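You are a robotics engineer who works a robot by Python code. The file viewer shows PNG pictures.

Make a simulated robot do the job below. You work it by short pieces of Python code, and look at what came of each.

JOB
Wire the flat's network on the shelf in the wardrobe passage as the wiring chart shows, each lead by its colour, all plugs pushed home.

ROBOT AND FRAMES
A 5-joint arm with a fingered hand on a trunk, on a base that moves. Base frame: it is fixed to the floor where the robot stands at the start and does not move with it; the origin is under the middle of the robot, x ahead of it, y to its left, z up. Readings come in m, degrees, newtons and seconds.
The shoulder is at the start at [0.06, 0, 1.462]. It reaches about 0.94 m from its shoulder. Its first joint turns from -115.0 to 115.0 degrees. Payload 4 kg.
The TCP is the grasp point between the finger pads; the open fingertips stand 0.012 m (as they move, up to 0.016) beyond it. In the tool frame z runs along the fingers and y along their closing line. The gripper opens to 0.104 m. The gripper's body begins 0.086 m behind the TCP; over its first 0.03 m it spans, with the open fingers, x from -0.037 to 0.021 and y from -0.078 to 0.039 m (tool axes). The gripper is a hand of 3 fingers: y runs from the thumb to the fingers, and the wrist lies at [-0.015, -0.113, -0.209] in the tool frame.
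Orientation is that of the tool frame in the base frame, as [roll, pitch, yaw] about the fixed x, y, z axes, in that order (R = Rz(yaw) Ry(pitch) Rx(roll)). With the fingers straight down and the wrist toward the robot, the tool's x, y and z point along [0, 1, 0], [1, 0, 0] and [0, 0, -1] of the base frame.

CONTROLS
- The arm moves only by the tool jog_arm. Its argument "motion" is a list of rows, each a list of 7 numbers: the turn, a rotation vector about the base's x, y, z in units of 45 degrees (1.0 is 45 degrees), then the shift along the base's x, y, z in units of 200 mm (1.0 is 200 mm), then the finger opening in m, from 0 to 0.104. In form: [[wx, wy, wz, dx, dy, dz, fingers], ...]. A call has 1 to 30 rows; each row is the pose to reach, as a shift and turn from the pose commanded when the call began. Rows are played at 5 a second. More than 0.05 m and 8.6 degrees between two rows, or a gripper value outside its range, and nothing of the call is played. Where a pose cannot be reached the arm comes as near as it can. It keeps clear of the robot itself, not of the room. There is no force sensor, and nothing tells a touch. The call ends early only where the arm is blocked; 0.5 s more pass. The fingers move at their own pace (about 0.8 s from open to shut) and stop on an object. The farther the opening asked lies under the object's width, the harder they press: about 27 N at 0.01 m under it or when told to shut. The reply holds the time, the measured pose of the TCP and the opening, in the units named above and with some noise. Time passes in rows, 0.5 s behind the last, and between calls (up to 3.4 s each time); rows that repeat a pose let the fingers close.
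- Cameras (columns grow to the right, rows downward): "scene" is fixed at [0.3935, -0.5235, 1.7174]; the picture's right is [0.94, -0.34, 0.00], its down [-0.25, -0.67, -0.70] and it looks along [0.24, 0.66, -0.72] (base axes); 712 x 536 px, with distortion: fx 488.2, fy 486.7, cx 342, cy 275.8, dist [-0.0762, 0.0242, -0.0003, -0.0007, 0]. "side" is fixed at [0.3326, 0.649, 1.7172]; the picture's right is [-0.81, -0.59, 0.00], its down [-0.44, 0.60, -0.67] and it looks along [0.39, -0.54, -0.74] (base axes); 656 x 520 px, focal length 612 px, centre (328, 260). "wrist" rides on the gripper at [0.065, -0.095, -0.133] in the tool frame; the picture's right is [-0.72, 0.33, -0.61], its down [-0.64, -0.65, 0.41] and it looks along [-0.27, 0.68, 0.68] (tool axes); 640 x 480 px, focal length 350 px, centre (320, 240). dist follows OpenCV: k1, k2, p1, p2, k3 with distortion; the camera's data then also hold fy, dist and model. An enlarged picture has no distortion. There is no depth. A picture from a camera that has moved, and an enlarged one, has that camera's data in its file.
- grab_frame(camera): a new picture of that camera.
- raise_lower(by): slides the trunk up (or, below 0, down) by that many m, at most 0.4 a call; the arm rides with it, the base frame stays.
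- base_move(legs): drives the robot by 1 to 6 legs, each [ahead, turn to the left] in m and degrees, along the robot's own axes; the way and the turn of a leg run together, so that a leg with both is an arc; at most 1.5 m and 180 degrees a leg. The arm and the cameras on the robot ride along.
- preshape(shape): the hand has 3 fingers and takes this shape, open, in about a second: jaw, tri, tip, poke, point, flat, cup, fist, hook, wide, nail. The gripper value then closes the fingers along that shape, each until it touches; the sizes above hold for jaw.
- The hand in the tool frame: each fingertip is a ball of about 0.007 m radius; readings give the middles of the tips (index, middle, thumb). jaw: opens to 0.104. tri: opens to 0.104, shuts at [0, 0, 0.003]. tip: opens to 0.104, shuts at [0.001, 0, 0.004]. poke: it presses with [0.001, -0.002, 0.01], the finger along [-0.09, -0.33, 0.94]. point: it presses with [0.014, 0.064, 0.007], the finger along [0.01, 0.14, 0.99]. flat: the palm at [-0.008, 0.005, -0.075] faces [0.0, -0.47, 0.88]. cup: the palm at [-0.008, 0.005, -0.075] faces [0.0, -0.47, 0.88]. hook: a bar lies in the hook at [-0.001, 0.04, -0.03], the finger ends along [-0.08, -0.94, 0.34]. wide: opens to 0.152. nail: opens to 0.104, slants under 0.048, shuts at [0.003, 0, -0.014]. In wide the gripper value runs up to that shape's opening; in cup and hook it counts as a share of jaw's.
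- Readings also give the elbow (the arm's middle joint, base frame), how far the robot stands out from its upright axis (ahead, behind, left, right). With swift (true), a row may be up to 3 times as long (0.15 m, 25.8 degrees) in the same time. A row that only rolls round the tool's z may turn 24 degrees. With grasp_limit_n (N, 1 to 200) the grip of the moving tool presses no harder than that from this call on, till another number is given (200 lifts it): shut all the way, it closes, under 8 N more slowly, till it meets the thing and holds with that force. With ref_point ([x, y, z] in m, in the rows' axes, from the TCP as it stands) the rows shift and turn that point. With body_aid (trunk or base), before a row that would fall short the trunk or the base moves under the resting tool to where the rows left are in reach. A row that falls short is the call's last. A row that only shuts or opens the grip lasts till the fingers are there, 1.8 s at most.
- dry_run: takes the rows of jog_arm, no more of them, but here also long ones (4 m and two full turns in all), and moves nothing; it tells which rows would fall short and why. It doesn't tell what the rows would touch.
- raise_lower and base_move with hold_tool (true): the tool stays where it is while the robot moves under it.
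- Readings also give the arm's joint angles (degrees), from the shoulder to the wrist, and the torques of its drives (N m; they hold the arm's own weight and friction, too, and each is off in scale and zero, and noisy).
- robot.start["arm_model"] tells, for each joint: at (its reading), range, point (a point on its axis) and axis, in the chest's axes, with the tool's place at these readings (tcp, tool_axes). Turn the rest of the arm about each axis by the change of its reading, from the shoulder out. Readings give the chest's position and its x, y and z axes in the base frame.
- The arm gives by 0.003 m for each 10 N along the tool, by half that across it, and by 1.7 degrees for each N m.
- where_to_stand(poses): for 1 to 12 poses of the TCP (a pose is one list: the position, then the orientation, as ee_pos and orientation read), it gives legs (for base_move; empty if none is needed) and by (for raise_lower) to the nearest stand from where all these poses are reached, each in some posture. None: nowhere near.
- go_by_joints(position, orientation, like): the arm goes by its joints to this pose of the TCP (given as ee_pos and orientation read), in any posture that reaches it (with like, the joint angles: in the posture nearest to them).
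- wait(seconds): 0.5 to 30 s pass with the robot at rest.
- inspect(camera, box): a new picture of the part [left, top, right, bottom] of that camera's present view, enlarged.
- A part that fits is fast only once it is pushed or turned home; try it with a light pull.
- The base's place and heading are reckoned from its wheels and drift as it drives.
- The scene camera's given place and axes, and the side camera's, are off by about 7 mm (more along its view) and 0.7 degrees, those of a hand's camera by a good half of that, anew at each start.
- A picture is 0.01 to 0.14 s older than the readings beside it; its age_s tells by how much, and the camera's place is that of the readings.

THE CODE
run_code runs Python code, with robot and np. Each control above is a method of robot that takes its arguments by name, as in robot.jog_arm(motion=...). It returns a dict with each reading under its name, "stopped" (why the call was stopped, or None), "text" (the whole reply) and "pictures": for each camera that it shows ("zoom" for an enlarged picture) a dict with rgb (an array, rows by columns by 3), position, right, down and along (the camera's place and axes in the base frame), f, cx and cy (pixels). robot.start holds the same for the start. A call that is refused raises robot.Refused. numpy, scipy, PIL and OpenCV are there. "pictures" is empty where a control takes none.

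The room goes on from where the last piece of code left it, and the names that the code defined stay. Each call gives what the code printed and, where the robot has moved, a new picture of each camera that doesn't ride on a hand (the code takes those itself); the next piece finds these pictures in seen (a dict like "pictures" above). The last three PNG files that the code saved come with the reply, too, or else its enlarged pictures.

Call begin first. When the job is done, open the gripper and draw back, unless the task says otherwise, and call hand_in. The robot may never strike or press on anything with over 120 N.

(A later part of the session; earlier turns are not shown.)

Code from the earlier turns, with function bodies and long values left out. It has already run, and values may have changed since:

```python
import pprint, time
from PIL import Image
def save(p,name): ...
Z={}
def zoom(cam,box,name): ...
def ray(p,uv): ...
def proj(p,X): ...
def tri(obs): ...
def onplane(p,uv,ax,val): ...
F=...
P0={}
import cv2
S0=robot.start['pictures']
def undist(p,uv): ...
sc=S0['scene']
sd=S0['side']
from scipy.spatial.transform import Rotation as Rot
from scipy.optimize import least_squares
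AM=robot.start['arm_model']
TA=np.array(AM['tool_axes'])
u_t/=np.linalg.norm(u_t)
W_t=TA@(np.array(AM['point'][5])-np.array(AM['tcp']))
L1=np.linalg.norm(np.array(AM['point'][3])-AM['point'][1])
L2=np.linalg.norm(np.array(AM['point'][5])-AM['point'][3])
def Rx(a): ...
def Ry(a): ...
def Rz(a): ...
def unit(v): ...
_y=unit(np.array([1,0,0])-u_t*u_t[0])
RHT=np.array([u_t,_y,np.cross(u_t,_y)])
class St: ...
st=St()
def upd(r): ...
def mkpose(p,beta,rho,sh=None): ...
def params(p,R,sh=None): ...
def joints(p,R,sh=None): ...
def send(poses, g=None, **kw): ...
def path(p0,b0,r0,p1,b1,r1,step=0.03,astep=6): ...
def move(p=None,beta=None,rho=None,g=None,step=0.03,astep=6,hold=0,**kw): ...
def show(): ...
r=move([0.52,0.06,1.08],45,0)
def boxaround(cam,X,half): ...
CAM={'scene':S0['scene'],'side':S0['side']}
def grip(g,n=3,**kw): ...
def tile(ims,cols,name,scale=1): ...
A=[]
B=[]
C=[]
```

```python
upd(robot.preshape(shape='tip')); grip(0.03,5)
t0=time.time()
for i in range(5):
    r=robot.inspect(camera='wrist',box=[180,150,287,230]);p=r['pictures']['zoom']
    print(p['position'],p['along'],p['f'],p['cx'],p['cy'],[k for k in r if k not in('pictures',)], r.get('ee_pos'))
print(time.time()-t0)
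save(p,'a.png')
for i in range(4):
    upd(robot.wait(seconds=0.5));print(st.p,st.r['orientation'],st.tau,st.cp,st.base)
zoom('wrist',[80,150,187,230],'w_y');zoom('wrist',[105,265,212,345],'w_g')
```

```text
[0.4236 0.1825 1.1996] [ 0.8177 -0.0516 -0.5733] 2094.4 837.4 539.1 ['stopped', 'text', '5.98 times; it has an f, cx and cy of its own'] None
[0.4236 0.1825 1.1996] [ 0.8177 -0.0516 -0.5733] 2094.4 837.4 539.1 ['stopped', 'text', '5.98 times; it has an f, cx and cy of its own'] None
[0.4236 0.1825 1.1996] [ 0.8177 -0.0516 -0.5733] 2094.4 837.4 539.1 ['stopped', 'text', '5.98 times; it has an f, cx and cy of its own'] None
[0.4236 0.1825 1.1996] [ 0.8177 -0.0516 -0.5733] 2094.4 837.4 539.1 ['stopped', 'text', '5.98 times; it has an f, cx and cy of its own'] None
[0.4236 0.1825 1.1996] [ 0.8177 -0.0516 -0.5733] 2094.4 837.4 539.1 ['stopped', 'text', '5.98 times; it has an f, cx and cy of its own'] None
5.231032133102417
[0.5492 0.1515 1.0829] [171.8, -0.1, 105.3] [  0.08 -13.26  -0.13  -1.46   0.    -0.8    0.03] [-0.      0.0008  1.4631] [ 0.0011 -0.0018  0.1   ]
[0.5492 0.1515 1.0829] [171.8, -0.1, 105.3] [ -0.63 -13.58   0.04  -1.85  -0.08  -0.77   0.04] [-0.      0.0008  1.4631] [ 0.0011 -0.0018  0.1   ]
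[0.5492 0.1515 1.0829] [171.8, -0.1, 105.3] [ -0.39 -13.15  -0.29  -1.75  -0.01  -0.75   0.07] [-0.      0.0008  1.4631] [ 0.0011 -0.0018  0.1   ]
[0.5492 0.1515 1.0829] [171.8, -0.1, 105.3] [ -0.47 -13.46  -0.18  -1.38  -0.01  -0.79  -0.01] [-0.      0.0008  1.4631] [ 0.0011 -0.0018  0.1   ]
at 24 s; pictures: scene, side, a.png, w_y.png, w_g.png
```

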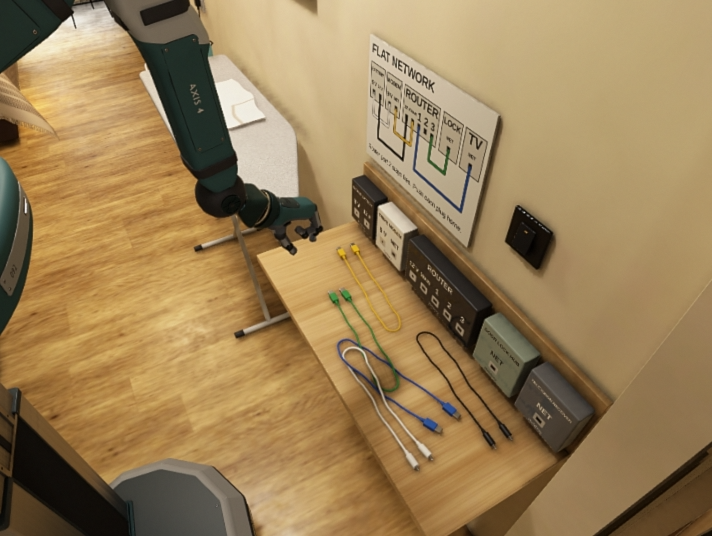

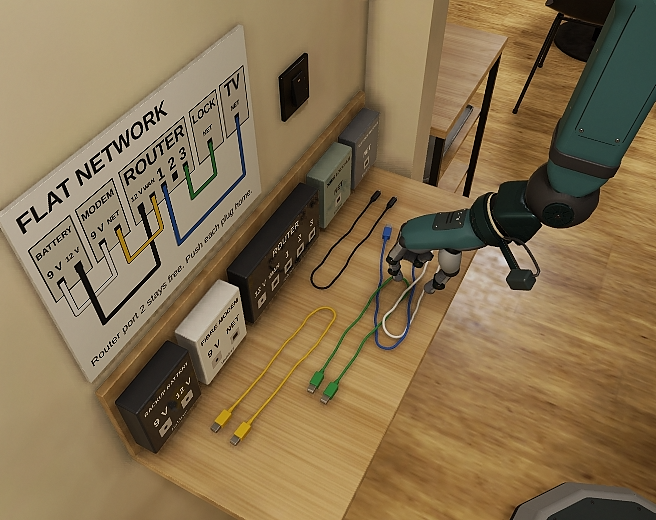

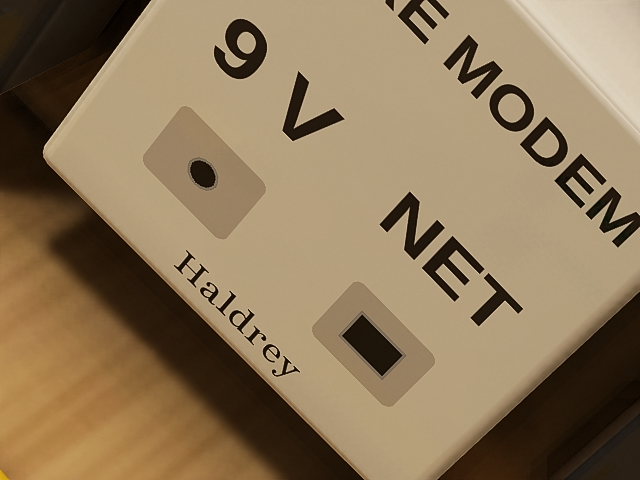

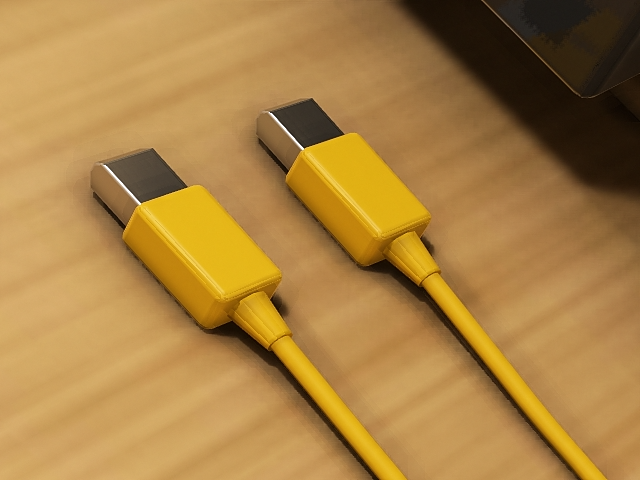

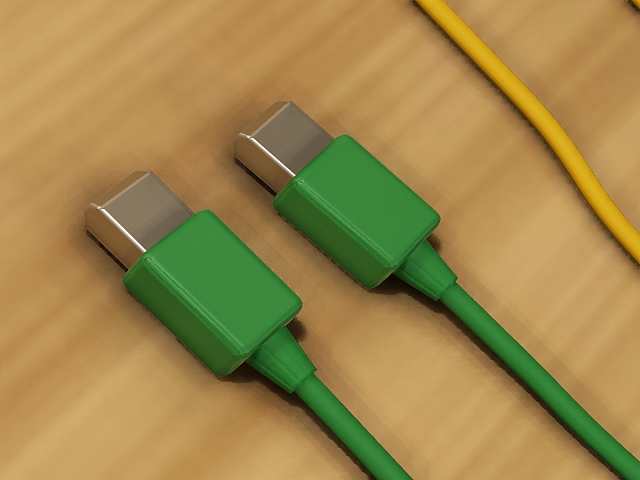

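```python
def wrist_set(quads=True):
    L=[robot.grab_frame(camera='wrist')['pictures']['wrist']]
    if quads:
        for b in [[0,0,320,240],[320,0,640,240],[0,240,320,480]]:
            L.append(robot.inspect(camera='wrist',box=b)['pictures']['zoom'])
    return L
VIEWS=[]
def addview():
    upd(robot.wait(seconds=0.5))
    VIEWS.append(dict(p=st.p.copy(),R=st.R.copy(),cp=st.cmd_p.copy(),cR=st.cmd_R.copy(),q=st.q.copy(),ims=wrist_set()))
    show()
addview()
for P in [([0.62,0.28,1.0],35,0),([0.62,0.25,1.0],45,40),([0.62,0.05,1.0],45,40),([0.62,0.05,1.0],35,0),([0.64,-0.12,1.0],35,0),([0.64,-0.15,1.0],45,40),([0.64,-0.1,1.02],70,70),([0.64,0.1,1.02],70,70),([0.55,0.1,1.05],40,-30)]:
    move(*P);addview()
tile([v['ims'][0] for v in VIEWS],3,'a.png',0.75)
```

```text
t 24.6 p [0.5492 0.1515 1.0829] cmd-p mm [ 0.8 -1.5 -2.9] dR [-0.15  0.17 -0.05] w 0.0291 q [-15.5  55.7 119.2 -40.1   0.2] tau [ -0.14 -13.6   -1.67  -0.83   0.07] base [ 0.0011 -0.0018  0.1   ] sh [0.06   0.0008 1.4631]
t 26.8 p [0.6221 0.2783 1.    ] cmd-p mm [-2.1  1.7  0. ] dR [ 0.18 -0.14  0.12] w 0.0291 q [-25.   77.1  90.2 -42.1  -0.1] tau [ -0.42 -15.67  -2.38  -0.99   0.04] base [ 0.0011 -0.0018  0.1   ] sh [0.0599 0.0008 1.4631]
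t 29.1 p [0.6194 0.2498 1.0004] cmd-p mm [ 0.6  0.2 -0.4] dR [-0.06  0.05  0.02] w 0.0291 q [-20.8  74.8  91.5 -31.2  40.1] tau [ -0.22 -15.46  -2.32  -0.86   0.  ] base [ 0.0011 -0.0018  0.1   ] sh [0.06   0.0008 1.4631]
t 31.4 p [0.6221 0.0497 0.9991] cmd-p mm [-2.1  0.3  0.9] dR [-0.08 -0.01 -0.08] w 0.0291 q [ -1.6  72.8 101.2 -39.1  40.1] tau [ -0.07 -15.15  -1.39  -0.86  -0.01] base [ 0.0011 -0.0018  0.1   ] sh [0.06   0.0007 1.4631]
t 33.6 p [0.6197 0.0497 1.0002] cmd-p mm [ 0.3  0.3 -0.2] dR [-0.11  0.19 -0.01] w 0.0291 q [ -3.5  74.6 103.2 -52.9   0. ] tau [ -0.06 -14.73  -1.53  -0.9    0.06] base [ 0.0011 -0.0018  0.1   ] sh [0.06   0.0008 1.4631]
t 35.8 p [ 0.6407 -0.1213  1.0006] cmd-p mm [-0.7  1.3 -0.6] dR [ 0.05 -0.22 -0.13] w 0.0291 q [ 13.2  75.5  97.  -47.4  -0.1] tau [  0.26 -15.07  -2.17  -0.98   0.05] base [ 0.0011 -0.0018  0.1   ] sh [0.06   0.0008 1.4631]
t 38.1 p [ 0.6403 -0.1502  0.9992] cmd-p mm [-0.3  0.2  0.8] dR [-0.08  0.02 -0.16] w 0.0291 q [ 17.8  74.2  94.3 -33.4  39.9] tau [ -0.43 -15.07  -2.26  -0.84  -0.03] base [ 0.0011 -0.0018  0.1   ] sh [0.06   0.0006 1.4631]
t 40.4 p [ 0.64   -0.1     1.0201] cmd-p mm [ 0.   0.  -0.1] dR [ 0.01 -0.05 -0.2 ] w 0.0291 q [13.6 68.6 88.   3.2 69.9] tau [  0.22 -15.93  -3.01  -0.42   0.01] base [ 0.0011 -0.0018  0.1   ] sh [0.0601 0.0006 1.4631]
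t 42.8 p [0.6392 0.0981 1.0195] cmd-p mm [0.8 1.9 0.5] dR [-0.1   0.    0.13] w 0.0291 q [-5.9 68.3 88.6  3.  70.1] tau [ -0.18 -16.39  -3.23  -0.47   0.03] base [ 0.0011 -0.0018  0.1   ] sh [0.06   0.0006 1.4631]
t 47.3 p [0.5503 0.1002 1.05  ] cmd-p mm [-0.3 -0.2  0. ] dR [-0.02 -0.01  0.15] w 0.0291 q [-12.   62.4 119.3 -51.6 -29.9] tau [ -0.36 -14.15  -1.02  -0.82   0.11] base [ 0.0011 -0.0018  0.1   ] sh [0.06   0.0008 1.4631]
at 47 s; pictures: scene, side, a.png
```

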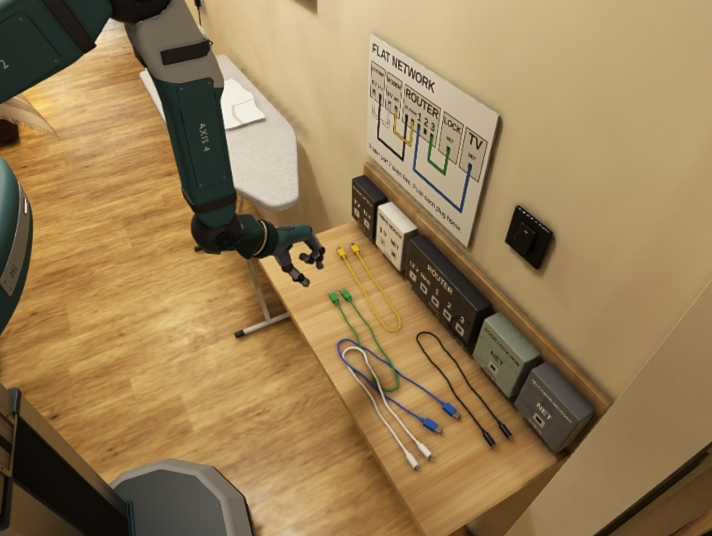

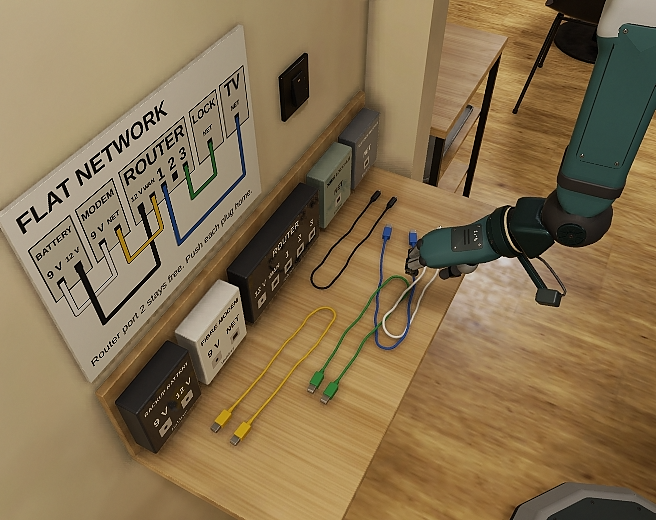

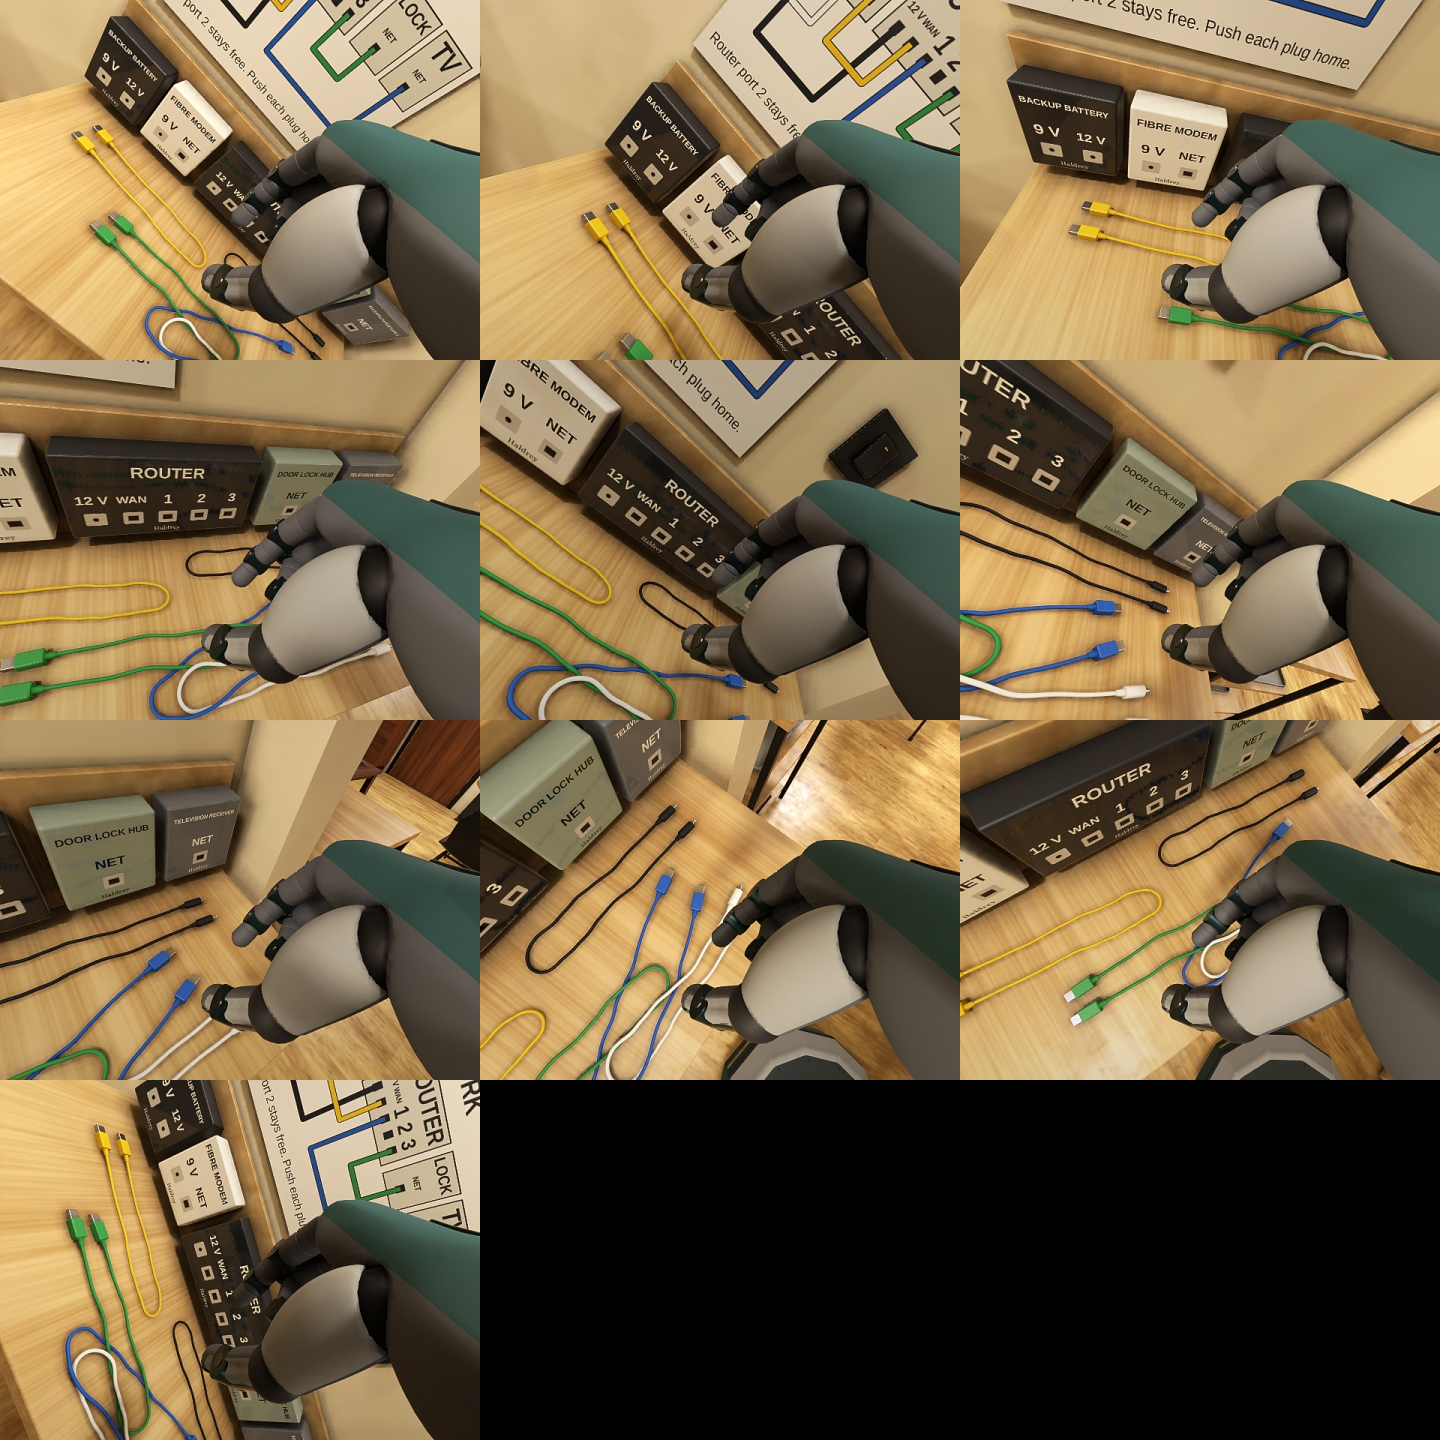

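```python
import pickle
# fixed camera tiles (arm is clear of the faces)
FIX={'side':[robot.inspect(camera='side',box=b)['pictures']['zoom'] for b in [[100,300,280,460],[190,190,370,340],[280,90,440,230],[0,170,200,390],[120,20,300,250],[190,300,370,460]]],
     'scene':[robot.inspect(camera='scene',box=b)['pictures']['zoom'] for b in [[320,160,470,280],[380,230,530,350],[460,330,610,460],[350,30,520,160],[350,120,520,250]]]}
ANG=8.27
RS=Rz(ANG);OS=np.array([0.8449,0.0457,0.0])
def S2B(x):return np.asarray(x,float)@RS.T+OS
def B2S(x):return (np.asarray(x,float)-OS)@RS
def camR(p):return np.array([p['right'],p['down'],p['along']]).T
def withpose(p,pos,R):
    q=dict(p);q['position']=np.array(pos);q['right'],q['down'],q['along']=R.T;return q
def sample(p,X,img=None):
    uv=proj(p,X)-0.5;z=(X-p['position'])@p['along'];uv[z<0.01]=-1e4
    img=p['rgb'] if img is None else img
    return cv2.remap(img,uv[...,0].astype(np.float32),uv[...,1].astype(np.float32),cv2.INTER_CUBIC,borderValue=0)
def facegrid(x,y0,y1,z0,z1,res):
    ys=np.arange(y0,y1,-res);zs=np.arange(z0,z1,-res)
    Y,Zz=np.meshgrid(ys,zs);return S2B(np.stack([np.full_like(Y,x),Y,Zz],-1))
G=facegrid(0,0.46,-0.36,0.98,0.83,0.0006)
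tile([sample(VIEWS[i]['ims'][0],G) for i in [0,2,3,4,6,8]],1,'a.png')
# nominal hand-eye
v=VIEWS[0];w=v['ims'][0]
for v in VIEWS[:4]:
    w=v['ims'][0];print(v['R'].T@(w['position']-v['p']),(v['R'].T@camR(w)).T.ravel())
```

```text
[ 0.0632 -0.0952 -0.1315] [-0.7195  0.3263 -0.6131 -0.6412 -0.651   0.4063 -0.2665  0.6855  0.6776]
[ 0.0651 -0.0953 -0.1325] [-0.7202  0.3265 -0.6122 -0.6402 -0.6528  0.4048 -0.2675  0.6836  0.6791]
[ 0.0654 -0.0933 -0.1312] [-0.7206  0.3243 -0.613  -0.6387 -0.6545  0.4045 -0.27    0.6829  0.6787]
[ 0.0643 -0.0935 -0.1325] [-0.7202  0.3245 -0.6132 -0.6396 -0.6528  0.4058 -0.2686  0.6845  0.6777]
at 47 s; pictures: a.png
```

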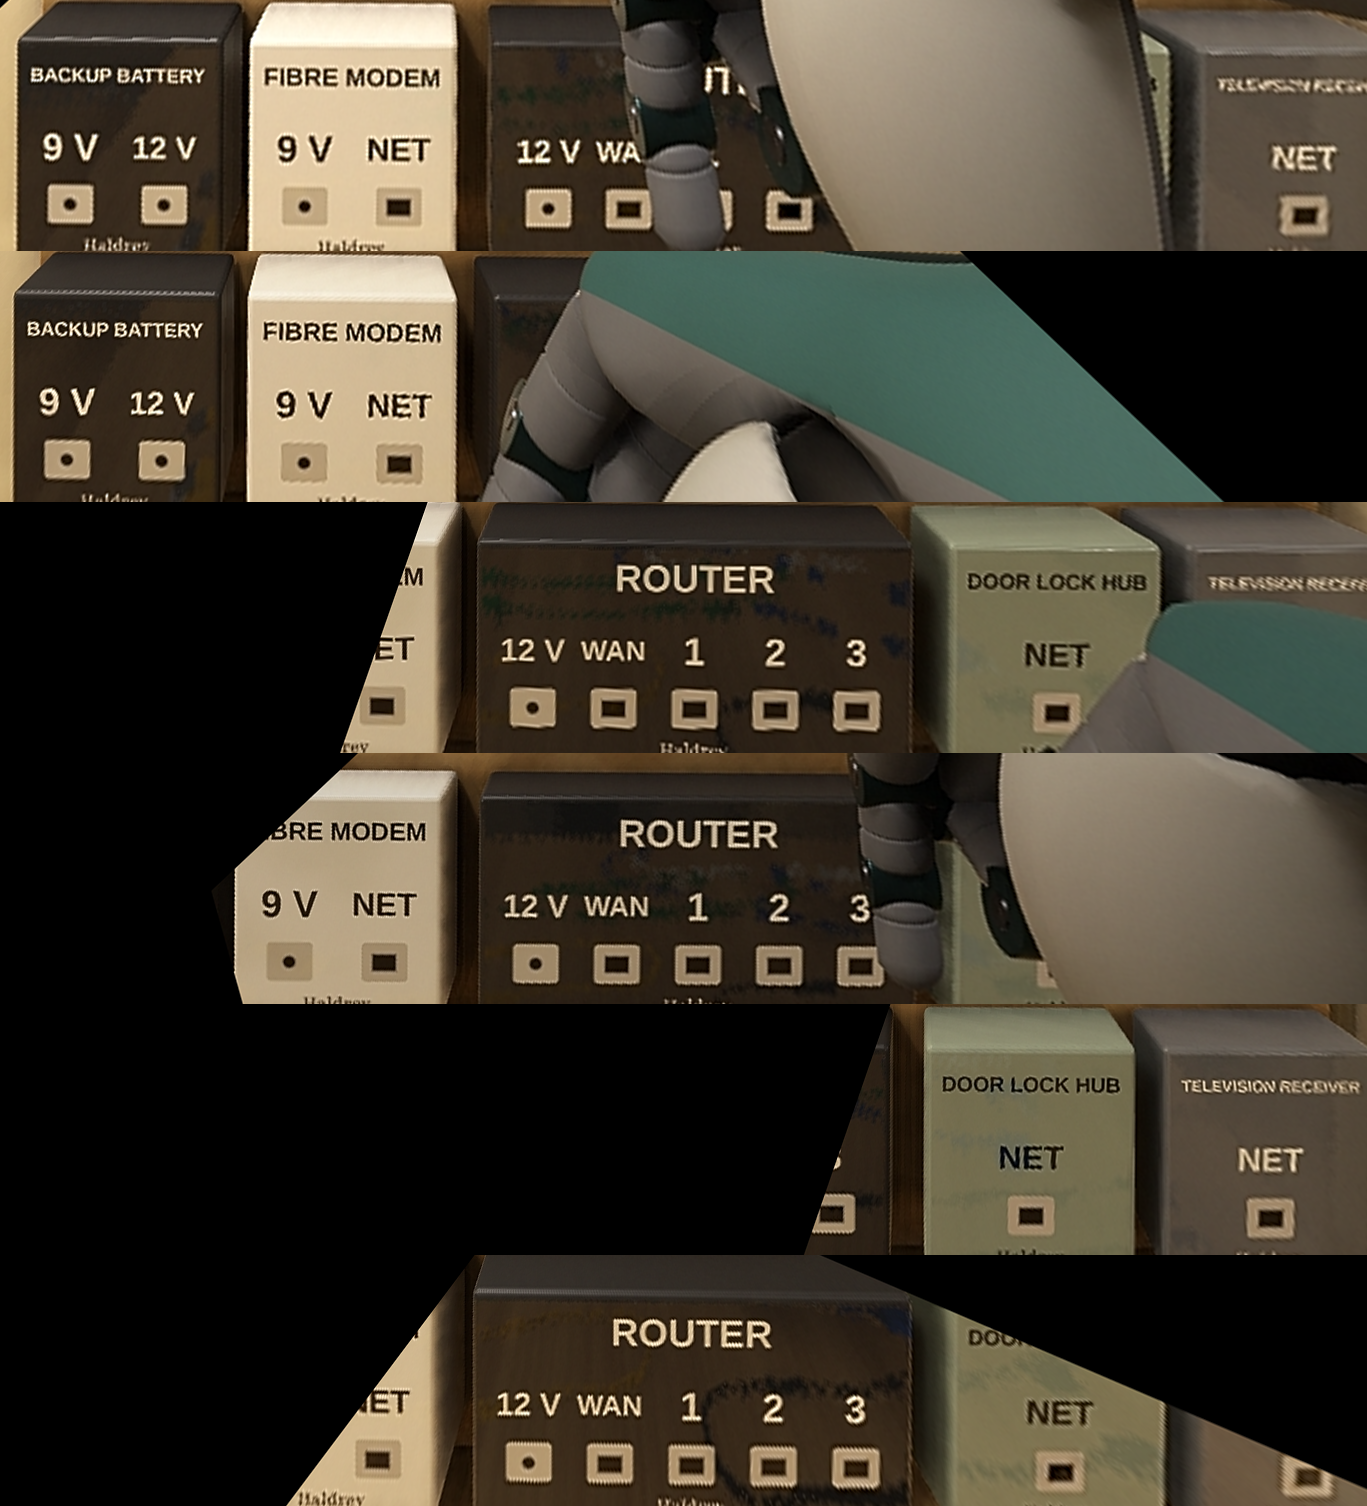

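```python
for v in VIEWS:
    w=v['ims'][0];print(v['cR'].T@(w['position']-v['cp']),(v['cR'].T@camR(w)).T.ravel())
def o2p(vi,row,u,vv):
    X=S2B([0,0.46-u*0.0006,0.98-(vv-row*251)*0.0006]);return (VIEWS[vi]['ims'][0],proj(VIEWS[vi]['ims'][0],X))
ob={'bat9':[(0,0,70,204),(2,1,67,459)],'bat12':[(0,0,164,205),(2,1,161,461)],'mod9':[(0,0,305,207),(2,1,304,463),(4,3,289,962)],
'modN':[(0,0,399,207),(2,1,399,464),(3,2,382,706),(4,3,384,962),(8,5,378,1460)],'r12':[(0,0,548,209),(3,2,533,708),(4,3,535,964),(8,5,528,1463)],
'wan':[(0,0,629,210),(3,2,613,709),(4,3,616,965),(8,5,610,1464)],'r3':[(3,2,856,711),(4,3,860,967),(6,4,832,1214),(8,5,856,1468)],
'lock':[(3,2,1057,713),(6,4,1031,1216),(8,5,1060,1473)],'tv':[(0,0,1305,215),(6,4,1271,1218),(8,5,1308,1476)]}
for k,l in ob.items():
    X,e=tri([o2p(*a) for a in l]);print(k,X,B2S(X),e)
```

```text
[ 0.0646 -0.0957 -0.1342] [-0.7205  0.3245 -0.6129 -0.6409 -0.6492  0.4097 -0.2649  0.688   0.6757]
[ 0.0631 -0.0936 -0.1323] [-0.7192  0.3277 -0.6127 -0.6402 -0.6551  0.4011 -0.27    0.6808  0.6809]
[ 0.0652 -0.0939 -0.1317] [-0.7213  0.3238 -0.6124 -0.6382 -0.6542  0.4058 -0.2693  0.6834  0.6785]
[ 0.0644 -0.0914 -0.1316] [-0.7206  0.3259 -0.6119 -0.6397 -0.6528  0.4057 -0.2672  0.6838  0.679 ]
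[ 0.0646 -0.0972 -0.1316] [-0.7198  0.324  -0.6138 -0.64   -0.6523  0.4061 -0.2688  0.6852  0.6769]
[ 0.064  -0.0946 -0.1321] [-0.7181  0.3307 -0.6124 -0.643  -0.6521  0.4017 -0.2664  0.6821  0.6809]
[ 0.0632 -0.0947 -0.1322] [-0.7182  0.3267 -0.6144 -0.6412 -0.6535  0.4021 -0.2702  0.6828  0.6788]
[ 0.0632 -0.0939 -0.132 ] [-0.7192  0.3286 -0.6124 -0.6424 -0.6504  0.4054 -0.2651  0.6849  0.6788]
[ 0.0633 -0.0954 -0.1331] [-0.7225  0.323  -0.6113 -0.6369 -0.6549  0.4068 -0.2689  0.6833  0.6788]
[ 0.0654 -0.0946 -0.1325] [-0.7205  0.3275 -0.6112 -0.6396 -0.6545  0.4032 -0.268   0.6815  0.6811]
bat9 [0.7762 0.4538 0.8652] [-0.0093  0.4137  0.8652] [0.8, 0.8]
bat12 [0.7866 0.401  0.8618] [-0.0066  0.36    0.8618] [1.1, 1.1]
mod9 [0.789  0.3166 0.8684] [-0.0163  0.2761  0.8684] [2.5, 1.2, 2.6]
modN [0.8015 0.266  0.8667] [-0.0112  0.2242  0.8667] [4.5, 2.7, 2.1, 3.7, 6.3]
r12 [0.8184 0.1814 0.8615] [-0.0067  0.1381  0.8615] [5.7, 1.5, 2.9, 5.0]
wan [0.8259 0.1344 0.8602] [-0.006   0.0905  0.8602] [5.9, 2.0, 2.6, 4.4]
r3 [ 0.8383 -0.0013  0.867 ] [-0.0133 -0.0455  0.867 ] [1.7, 5.6, 4.2, 4.3]
lock [ 0.8511 -0.1112  0.8719] [-0.0165 -0.1561  0.8719] [2.5, 2.5, 3.3]
tv [ 0.8695 -0.2463  0.8708] [-0.0177 -0.2925  0.8708] [4.6, 3.3, 4.2]
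at 47 s; pictures: none, as the robot has not moved
```

```python
def rv(w):return Rot.from_rotvec(w).as_matrix()
keys=list(ob);OB=[(keys.index(k),a[0],o2p(*a)[1]) for k,l in ob.items() for a in l]
def corr(w,he):
    R=camR(w);return withpose(w,w['position']+R@he[:3],R@rv(he[3:6]))
def res(x):
    he=x[:6];X=x[6:].reshape(-1,3)
    r=[proj(corr(VIEWS[vi]['ims'][0],he),X[k])-uv for k,vi,uv in OB]
    return np.concatenate([np.ravel(r),he[:3]/0.004,he[3:]/0.007])
x0=np.concatenate([np.zeros(6)]+[P0[k]+[-0.012,0,-0.01] for k in keys])
s=least_squares(res,x0);HE=s.x[:6];print(HE[:3],np.degrees(HE[3:]),np.sqrt(np.mean(s.fun**2)))
for k,X in zip(keys,s.x[6:].reshape(-1,3)):print(k,B2S(X))
```

```text
[ 0.004  -0.0042  0.0094] [-0.1477 -0.3079  0.0393] 0.774540751011428
bat9 [-0.0176  0.4027  0.8784]
bat12 [-0.0143  0.3521  0.8742]
mod9 [-0.0114  0.2736  0.8694]
modN [-0.0066  0.2207  0.866 ]
r12 [-0.0065  0.1344  0.8648]
wan [-0.007   0.088   0.8645]
r3 [-0.0102 -0.0492  0.8661]
lock [-0.0117 -0.1617  0.8664]
tv [-0.0122 -0.2965  0.8652]
at 47 s; pictures: none, as the robot has not moved
```

```python
G=facegrid(0.055,0.47,-0.05,1.35,0.98,0.0008)
ims=[sample(corr(VIEWS[i]['ims'][0],HE),G) for i in [0,1,9]]+[sample(S0['side'],G),sample(FIX['scene'][3],G),sample(FIX['scene'][4],G)]
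tile(ims,2,'a.png')
G=facegrid(-0.01,0.46,-0.36,0.98,0.81,0.0006)
tile([sum_ for sum_ in [np.max([sample(corr(w,HE),G) for w in VIEWS[i]['ims'][1:]],0) for i in [2,3,6]]]+[np.max([sample(w,G) for w in FIX[c]],0) for c in FIX],1,'b.png')
```

```text
at 47 s; pictures: a.png, b.png
```

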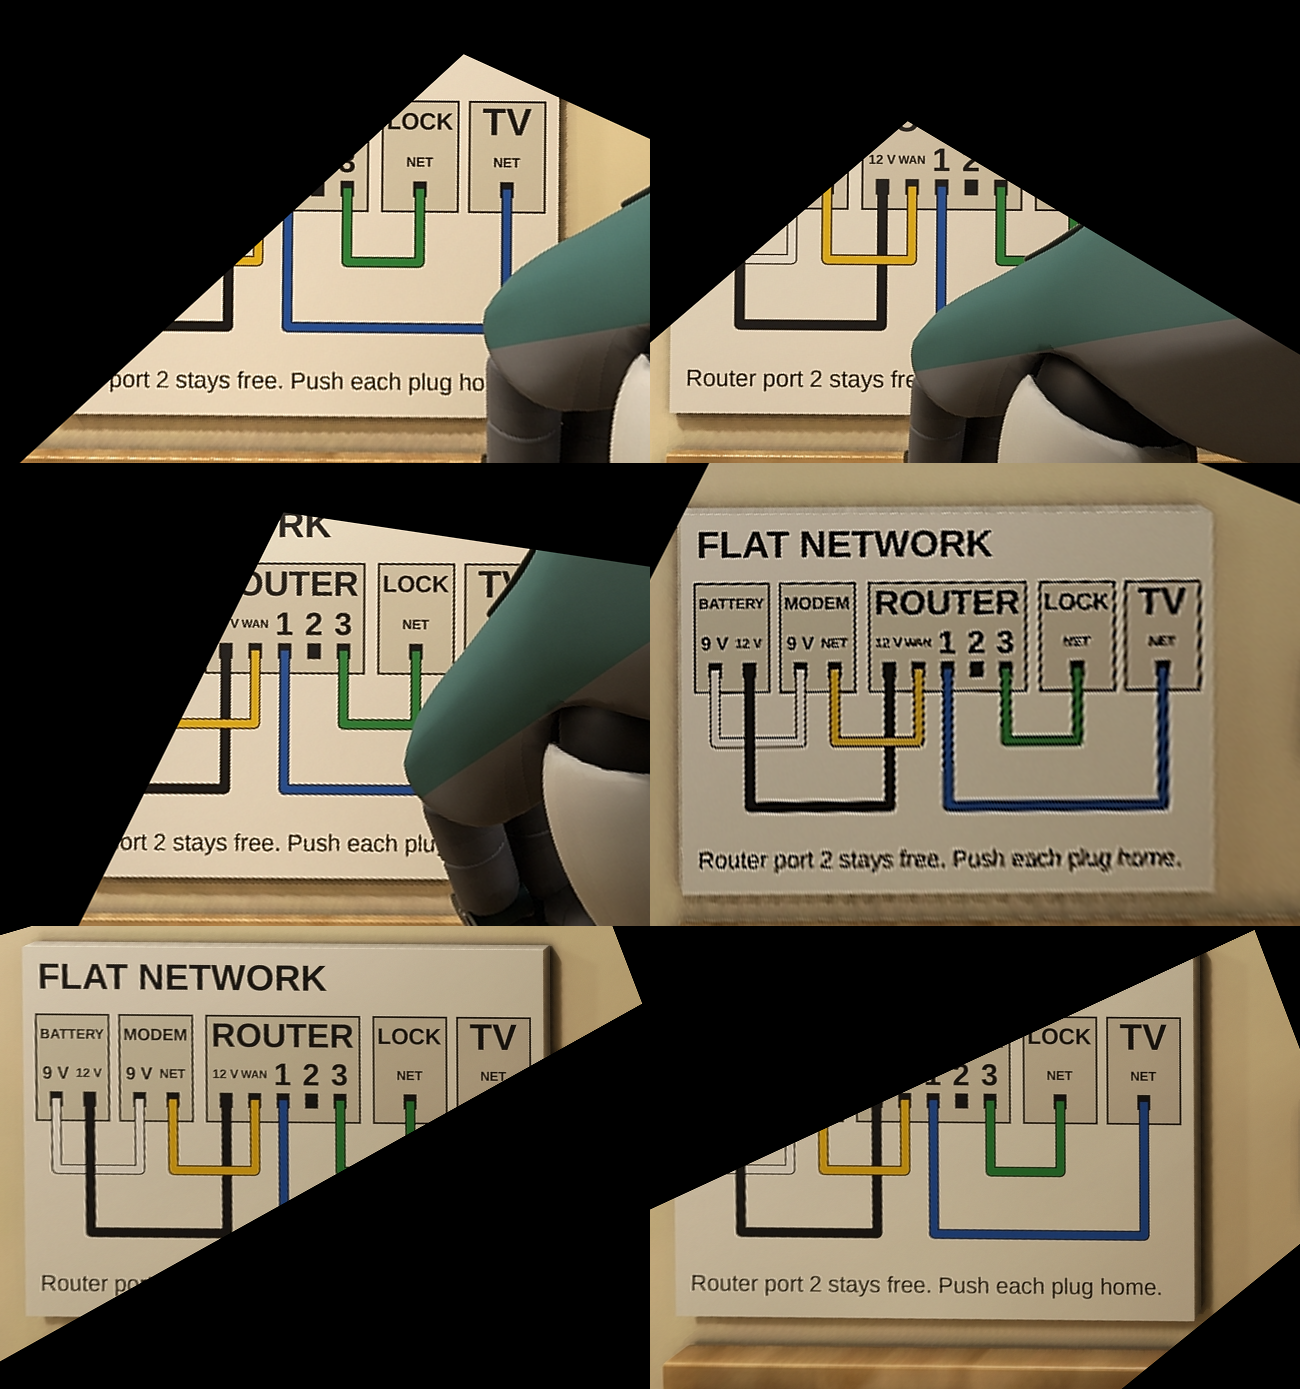

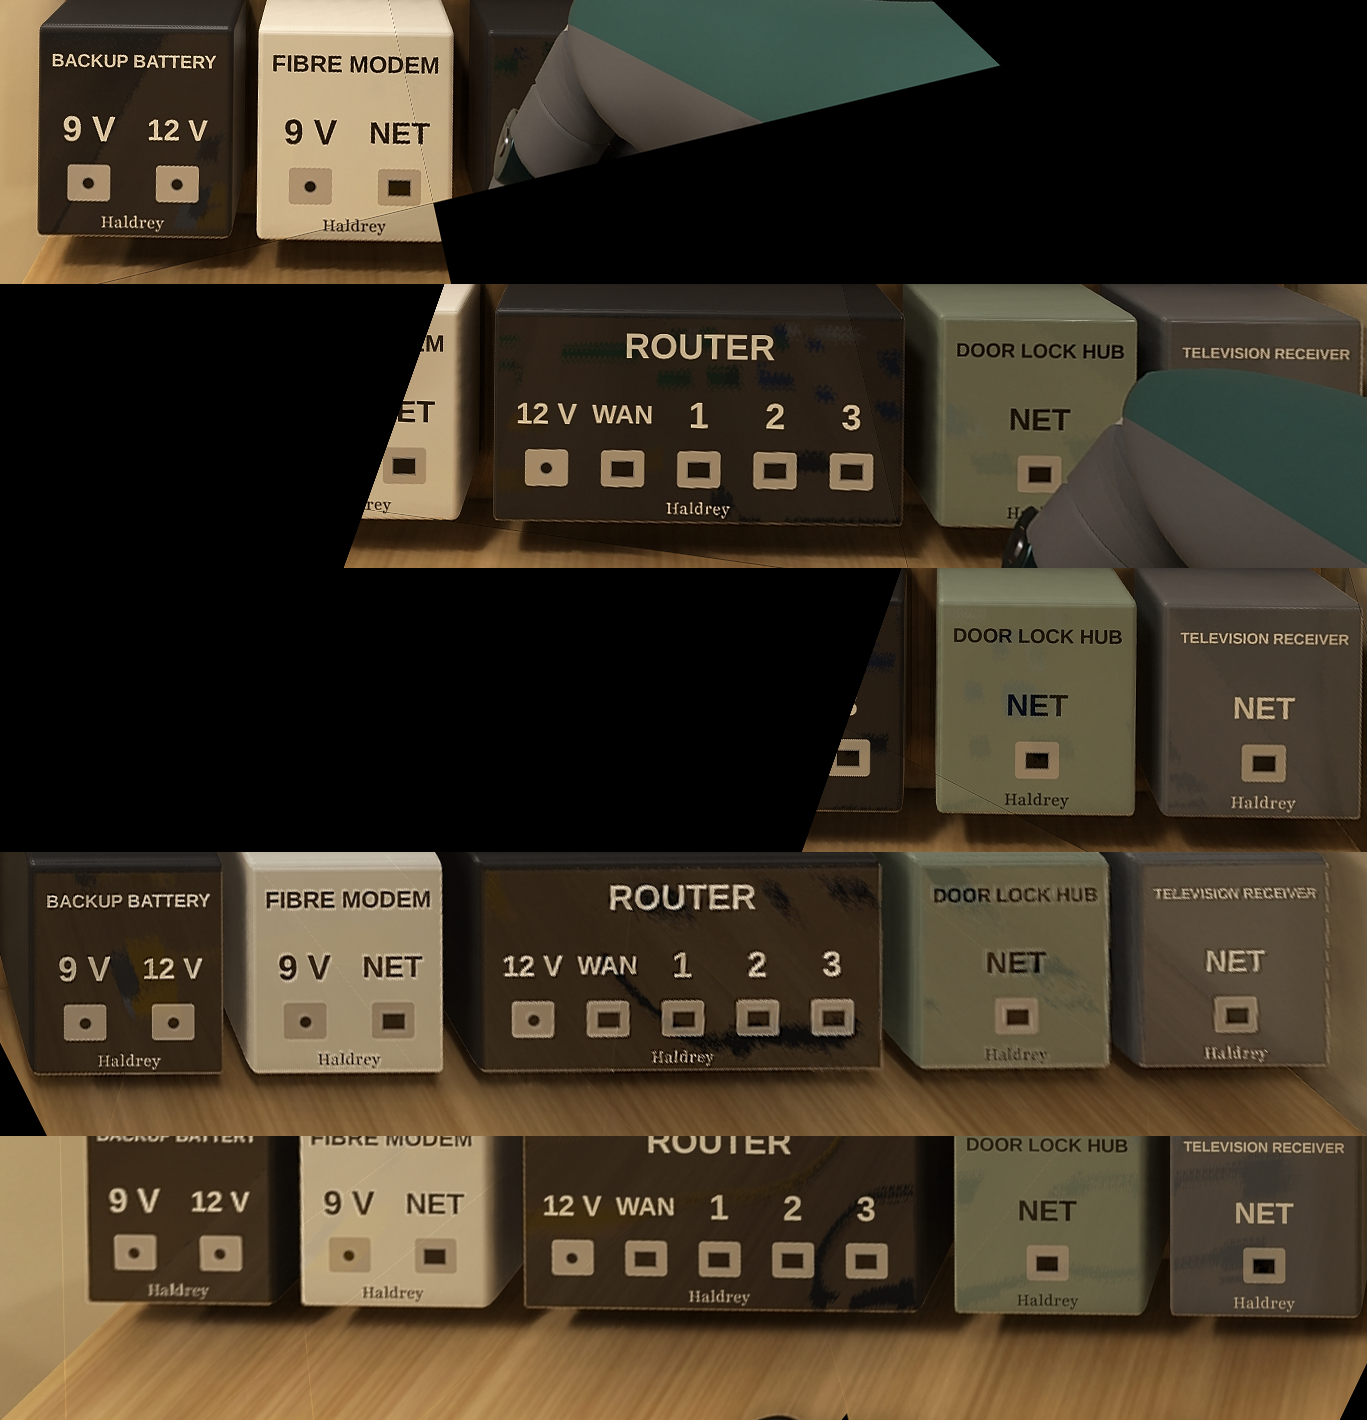

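```python
def gray(p):
    if 'gray' not in p:p['gray']=cv2.cvtColor(p['rgb'],cv2.COLOR_RGB2GRAY).astype(np.float32)
    return p['gray']
for v in VIEWS:
    for w in v['ims']:gray(w)
for c in FIX:
    for w in FIX[c]:gray(w)
# camera groups: list of pictures sharing one pose
GR=[dict(ims=v['ims'],pos=corr(v['ims'][0],HE)['position'],R=camR(corr(v['ims'][0],HE))) for v in VIEWS]
for c in ['side','scene']:GR.append(dict(ims=FIX[c],pos=FIX[c][0]['position'].copy(),R=camR(FIX[c][0])))
def ortho(R):
    U,_,Vt=np.linalg.svd(R);return U@Vt
for g in GR:g['R']=ortho(g['R'])
LM={}
def addlm(n,gi,u,v,hw,hh,row):LM[n]=dict(X=S2B([-0.01,0.46-u*0.0006,0.98-(v-row*284)*0.0006]),ref=gi,h=(hw*0.0006,hh*0.0006),pl='face')
for n,u,v,hw,hh in [('bat9',88,183,27,24),('bat12',177,184,27,24),('mod9',310,186,27,24),('modN',399,187,27,24),('t_bat9',88,129,31,19),('t_bat12',177,130,34,18),('t_mod9',310,132,31,19),('t_modN',399,133,35,18),('BACKUP',88,61,39,14),('BATTERY',173,62,45,14),('FIBRE',304,64,35,15),('MODEM',392,65,50,15),('H_bat',132,222,36,11),('H_mod',354,226,36,11)]:addlm(n,2,u,v,hw,hh,0)
for n,u,v,hw,hh in [('r12',546,467,27,24),('wan',622,468,27,24),('r1',698,469,27,24),('r2',775,470,27,24),('r3',851,471,27,24),('t_r12',546,413,34,18),('t_wan',622,414,34,17),('t_r1',698,415,18,20),('t_r2',775,416,18,20),('t_r3',851,417,18,20),('ROU',665,346,42,19),('TER',740,347,40,19),('H_r',698,509,36,10)]:addlm(n,3,u,v,hw,hh,1)
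for n,u,v,hw,hh in [('lock',1037,760,27,24),('tv',1264,763,27,24),('t_lock',1037,705,36,18),('t_tv',1264,708,36,18),('DOOR',993,636,43,14),('HUB',1082,636,43,14),('TELE',1222,638,44,13),('RECE',1310,640,42,13),('H_lock',1037,800,36,10),('H_tv',1264,803,36,10)]:addlm(n,6,u,v,hw,hh,2)
# chart landmarks, read from the scene tiles
def addch(n,u,v,hw,hh):LM[n]=dict(X=S2B([0.055,0.47-(u%650)*0.0008,1.35-(v-926)*0.0008]),ref=11,h=(hw*0.0008,hh*0.0008),pl='chart')
for a in [('cFLAT',85,977,48,20),('cWORK',270,978,58,20),('cBAT',72,1034,36,15),('cMOD',156,1035,36,15),('cROU',283,1036,60,17),('cLOCK',409,1037,36,16),('cTV',493,1038,30,18),('c9',72,1085,34,26),('c9b',156,1086,34,26),('c12',240,1087,30,26),('c123',311,1088,42,28),('cNET',409,1088,25,26),('cNET2',1143,1090,25,26),('cRouter',738,1283,48,15),('cstays',850,1284,48,15),('cfree',950,1285,48,15),('cplug',1040,1286,45,15),('chome',1125,1286,42,15),('cb1',742,1230,20,20),('cb2',878,1231,20,20),('cb3',935,1234,20,20),('cb4',1143,1235,20,20),('cg1',992,1170,20,20),('cg2',1059,1170,20,20),('cy',893,1169,28,20)]:addch(*a)
def patchgrid(X,hw,hh,res,RSm=None):
    RSm=RS if RSm is None else RSm
    ny=int(round(hw/res));nz=int(round(hh/res))
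    Y,Zz=np.meshgrid(np.arange(ny,-ny-1,-1)*res,np.arange(nz,-nz-1,-1)*res)
    return X+Y[...,None]*RSm[:,1]+Zz[...,None]*RSm[:,2]
def bestim(g,pts,pad=2):
    best=None
    for w in g['ims']:
        q=withpose(w,g['pos'],g['R']);uv=proj(q,pts);H,Wd=w['rgb'].shape[:2]
        if ((pts-g['pos'])@g['R'][:,2]).min()>0.03 and uv.min()>pad and uv[:,0].max()<Wd-pad and uv[:,1].max()<H-pad and (best is None or w['f']>best['f']):best=q
    return best
RES=0.0003
def template(L):
    Gd=patchgrid(L['X'],*L['h'],RES);q=bestim(GR[L['ref']],Gd[[0,0,-1,-1],[0,-1,0,-1]])
    return None if q is None else cv2.GaussianBlur(sample(q,Gd,gray(q)),(0,0),1.0)
def match(g,L,margin,RSm=None,X=None):
    X=L['X'] if X is None else X
    RSm=RS if RSm is None else RSm
    Gd=patchgrid(X,*L['h'],RES,RSm);q=bestim(g,Gd[[0,0,-1,-1],[0,-1,0,-1]],4)
    if q is None:return None
    m=int(margin/RES);T=L['T']
    Gd=patchgrid(X,(T.shape[1]//2+m)*RES,(T.shape[0]//2+m)*RES,RES,RSm)
    I=cv2.GaussianBlur(sample(q,Gd,gray(q)),(0,0),1.0)
    C=cv2.matchTemplate(I,T,cv2.TM_CCOEFF_NORMED);_,mx,_,(j,i)=cv2.minMaxLoc(C)
    if not(0<i<2*m and 0<j<2*m):return None
    dj=0.5*(C[i,j-1]-C[i,j+1])/(C[i,j-1]-2*C[i,j]+C[i,j+1]-1e-9);di=0.5*(C[i-1,j]-C[i+1,j])/(C[i-1,j]-2*C[i,j]+C[i+1,j]-1e-9)
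    Xm=X-(j+dj-m)*RES*RSm[:,1]-(i+di-m)*RES*RSm[:,2]
    d=(Xm-g['pos'])@g['R']
    return d[:2]/d[2],mx,q['f']
def matchall(margin,thr=0.85):
    O=[]
    for n,L in LM.items():
        L['T']=template(L)
        if L['T'] is None:print('no template',n);continue
        for gi,g in enumerate(GR):
            m=match(g,L,margin)
            if m and m[1]>thr:O.append((n,gi,m[0],m[2]))
    return O
# first pose the fixed cameras on the sockets
def pnp(g,Xs,xs,sig=None):
    def f(x):
        d=(Xs-(g['pos']+x[:3]))@(g['R']@rv(x[3:]));return np.concatenate([((d[:,:2]/d[:,2:]-xs)*1000).ravel(),x[:3]/0.01,x[3:]/0.015])
    s=least_squares(f,np.zeros(6));g['pos']=g['pos']+s.x[:3];g['R']=g['R']@rv(s.x[3:]);return s
SK=['bat9','bat12','mod9','modN','r12','wan','r1','r2','r3','lock','tv']
chart_rays={n:ray(FIX['scene'][3],proj(FIX['scene'][3],L['X']))[1]@camR(FIX['scene'][3]) for n,L in LM.items() if L['pl']=='chart'}
for gi,j in [(10,0),(11,1)]:
    xs=np.array([[(F[k][j][1][0]-Z[F[k][j][0]]['cx'])/Z[F[k][j][0]]['f'],(F[k][j][1][1]-Z[F[k][j][0]]['cy'])/Z[F[k][j][0]]['f']] for k in SK])
    s=pnp(GR[gi],np.array([LM[k]['X'] for k in SK]),xs);print(s.x,np.std(s.fun))
for n,d in chart_rays.items():
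    o=B2S(GR[11]['pos']);dd=(GR[11]['R']@d)@RS;LM[n]['X']=S2B(o+dd*(0.05-o[0])/dd[0])
O=matchall(0.015);print(len(O),[sum(o[1]==gi for o in O) for gi in range(12)])
```

```text
[-0.0053 -0.0119  0.0138 -0.0147 -0.0049  0.0055] 1.2275036551304765
[-0.0073 -0.0074  0.0019 -0.0086 -0.0086  0.0088] 0.4960307272833699
276 [29, 18, 18, 19, 19, 13, 10, 9, 17, 31, 32, 61]
at 47 s; pictures: none, as the robot has not moved
```

```python
from scipy.sparse import lil_matrix
names=list(LM)
def BA(O,sp=0.001,sa=0.003,src='pic'):
    global HE
    nG=len(GR);li=np.array([names.index(o[0]) for o in O]);gi=np.array([o[1] for o in O]);xs=np.array([o[2] for o in O]);wt=np.array([min(o[3],1500)/0.35 for o in O])
    X0=np.array([LM[n]['X'] for n in names]);P=np.array([g['pos'] for g in GR]);R=np.array([g['R'] for g in GR])
    isf=np.array([LM[n]['pl']=='face' for n in names])
    def un(x):return x[:6],x[6:9],x[9:9+6*nG].reshape(-1,6),x[9+6*nG:].reshape(-1,3)
    def f(x):
        he,pl,c,dX=un(x);X=X0+dX;Pn=P+c[:,:3];Rn=R@Rot.from_rotvec(c[:,3:]).as_matrix()
        d=np.einsum('ni,nij->nj',X[li]-Pn[gi],Rn[gi]);r=((d[:,:2]/d[:,2:]-xs)*wt[:,None]).ravel()
        r=np.sign(r)*np.sqrt(2*4*(np.sqrt(1+r*r/4)-1)+1e-12)
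        pr=[]
        for k,v in enumerate(VIEWS):
            w=v['ims'][0];Rw=ortho(camR(w));pr+=list((Pn[k]-w['position']-Rw@he[:3])/sp)+list(Rot.from_matrix((Rw@rv(he[3:])).T@Rn[k]).as_rotvec()/sa)
        for k,cn in [(10,'side'),(11,'scene')]:
            pr+=list((Pn[k]-FIX[cn][0]['position'])/0.01)+list(Rot.from_matrix(ortho(camR(FIX[cn][0])).T@Rn[k]).as_rotvec()/0.012)
        n=np.array([np.cos(np.radians(ANG)+pl[2]),np.sin(np.radians(ANG)+pl[2]),0]);dd=(X-OS)@n
        return np.concatenate([r,pr,he[:3]/0.005,he[3:]/0.007,(dd-np.where(isf,pl[0],pl[1]))/0.0003,dX.ravel()/0.05])
    x0=np.zeros(9+6*nG+3*len(names));x0[:6]=HE;x0[6:8]=[-0.01,0.05]
    s=least_squares(f,x0,x_scale=0.001,max_nfev=25);he,pl,c,dX=un(s.x);HE=he.copy()
    for k,g in enumerate(GR):g['pos']=g['pos']+c[k,:3];g['R']=g['R']@rv(c[k,3:])
    for k,n in enumerate(names):LM[n]['X']=X0[k]+dX[k]
    print('rms',np.sqrt(np.mean(s.fun[:2*len(O)]**2)),'HE',he[:3]*1000,np.degrees(he[3:]),'planes',pl[:2],ANG+np.degrees(pl[2]))
    return s
t0=time.time()
s=BA(O)
O=matchall(0.006,0.8);print(len(O));s=BA(O);print(time.time()-t0)
for k in SK:print(k,B2S(LM[k]['X']))
for k,v in enumerate(VIEWS):
    w=corr(v['ims'][0],HE);print(k,(GR[k]['pos']-w['position'])*1000,np.degrees(Rot.from_matrix(GR[k]['R']@ortho(camR(w)).T).as_rotvec()),'| in cmd frame',v['cR'].T@(GR[k]['pos']-v['cp']),'| in read frame',v['R'].T@(GR[k]['pos']-v['p']))
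```

```text
rms 0.09074460993200471 HE [-0.6534 -5.4335 11.5951] [-0.1219  0.0889 -0.2615] planes [-0.0062  0.0434] 8.020458441558391
314
rms 0.0893038823650659 HE [-0.5464 -5.4954 11.5668] [-0.1343  0.0835 -0.26  ] planes [-0.0063  0.0434] 8.01278300818515
23.452664852142334
bat9 [-0.0045  0.4107  0.8641]
bat12 [-0.0047  0.3563  0.8643]
mod9 [-0.0052  0.2754  0.8645]
modN [-0.0055  0.2214  0.8648]
r12 [-0.0057  0.1353  0.8644]
wan [-0.0059  0.0893  0.8644]
r1 [-0.0061  0.0434  0.8643]
r2 [-0.0064 -0.0031  0.8643]
r3 [-0.0065 -0.0488  0.8644]
lock [-0.0072 -0.1621  0.8641]
tv [-0.0077 -0.2973  0.8638]
0 [ 0.1843  1.2056 -0.5439] [-0.0267  0.0824 -0.0628] | in cmd frame [ 0.0666 -0.0839 -0.1277] | in read frame [ 0.0652 -0.0834 -0.125 ]
1 [-0.2561  0.2851 -0.4266] [ 0.0105 -0.0159  0.0275] | in cmd frame [ 0.0643 -0.0825 -0.1259] | in read frame [ 0.0663 -0.0842 -0.1261]
2 [-0.8142 -0.6855  0.966 ] [-0.0446 -0.0167  0.0534] | in cmd frame [ 0.0657 -0.0833 -0.127 ] | in read frame [ 0.0659 -0.0826 -0.1265]
3 [-0.894   1.3215 -0.4106] [0.0054 0.0786 0.0316] | in cmd frame [ 0.0657 -0.0816 -0.1249] | in read frame [ 0.0656 -0.0836 -0.1259]
4 [ 0.6601 -0.2025  0.3177] [-0.0084 -0.0426 -0.0421] | in cmd frame [ 0.0652 -0.0852 -0.1257] | in read frame [ 0.0656 -0.0845 -0.1256]
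5 [ 0.5446 -0.4475 -0.3936] [-0.0205 -0.0026 -0.0815] | in cmd frame [ 0.0645 -0.0828 -0.1255] | in read frame [ 0.0657 -0.0842 -0.125 ]
6 [0.4457 0.0546 0.1674] [-0.0218 -0.0839  0.0486] | in cmd frame [ 0.0644 -0.0831 -0.1262] | in read frame [ 0.0649 -0.0836 -0.1267]
7 [-0.1918  0.0212 -0.0004] [-0.0092  0.0324 -0.0273] | in cmd frame [ 0.0639 -0.0826 -0.1261] | in read frame [ 0.0638 -0.0826 -0.1261]
8 [-0.1479 -1.1721  0.0468] [ 0.0173 -0.0677  0.0767] | in cmd frame [ 0.0635 -0.0833 -0.1278] | in read frame [ 0.0652 -0.0847 -0.1269]
9 [ 0.5803 -0.3797  0.2399] [ 0.0608 -0.012  -0.0165] | in cmd frame [ 0.0656 -0.083  -0.1264] | in read frame [ 0.0653 -0.0836 -0.1264]
at 47 s; pictures: none, as the robot has not moved
```

```python
ANG=8.013;RS=Rz(ANG);OS=LM['r2']['X']*[1,1,0]
for k in SK:print(k,B2S(LM[k]['X']))
CP=np.mean([0.5*(v['cR'].T@(GR[k]['pos']-v['cp'])+v['R'].T@(GR[k]['pos']-v['p'])) for k,v in enumerate(VIEWS)],0)
CR=ortho(np.mean([v['cR'].T@GR[k]['R']+v['R'].T@GR[k]['R'] for k,v in enumerate(VIEWS)],0));print(CP,CR.T)
FP={'side':(GR[10]['pos'],GR[10]['R']),'scene':(GR[11]['pos'],GR[11]['R'])}
for c in FP:CAM[c]=withpose(S0[c],*FP[c])
WF=robot.grab_frame(camera='wrist')['pictures']['wrist']
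def look(cam,X,mag=6,pose=None):
    # X in world (start) frame; returns a zoom picture with the calibrated pose
    if cam=='wrist':
        CAM['wrist']=withpose(WF,*pose)
    H,Wd=CAM[cam]['rgb'].shape[:2]
    p=robot.inspect(camera=cam,box=boxaround(cam,X,Wd/mag/2))['pictures']['zoom']
    return withpose(p,*(pose if cam=='wrist' else FP[cam]))
def circ(im,p,X,r,col=(255,0,0)):
    uv=proj(p,X)-0.5;d=np.linalg.norm(X-p['position']);cv2.circle(im,tuple((uv*16).round().astype(int)),int(p['f']*r/d*16),col,1,cv2.LINE_AA,4)
upd(robot.wait(seconds=0.5))
ims=[]
for cam in ['side','scene','wrist']:
    p=look(cam,st.cmd_p,6 if cam!='wrist' else 3,(st.cmd_p+st.cmd_R@CP,st.cmd_R@CR));im=p['rgb'].copy()
    for ft in np.array(st.r['fingertips'])[[0,2]]:circ(im,p,st.cmd_p+st.cmd_R@ft,0.007)
    ims.append(im)
tile(ims,2,'a.png')
```

```text
bat9 [0.     0.4138 0.8641]
bat12 [0.     0.3594 0.8643]
mod9 [-0.0001  0.2784  0.8645]
modN [-0.0001  0.2245  0.8648]
r12 [0.     0.1383 0.8644]
wan [0.     0.0924 0.8644]
r1 [0.     0.0465 0.8643]
r2 [0.     0.     0.8643]
r3 [ 0.     -0.0457  0.8644]
lock [-0.0002 -0.159   0.8641]
tv [-0.     -0.2942  0.8638]
[ 0.0651 -0.0834 -0.1262] [[-0.7165  0.328  -0.6156]
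 [-0.6429 -0.653   0.4004]
 [-0.2707  0.6827  0.6788]]
at 48 s; pictures: scene, side, a.png
```

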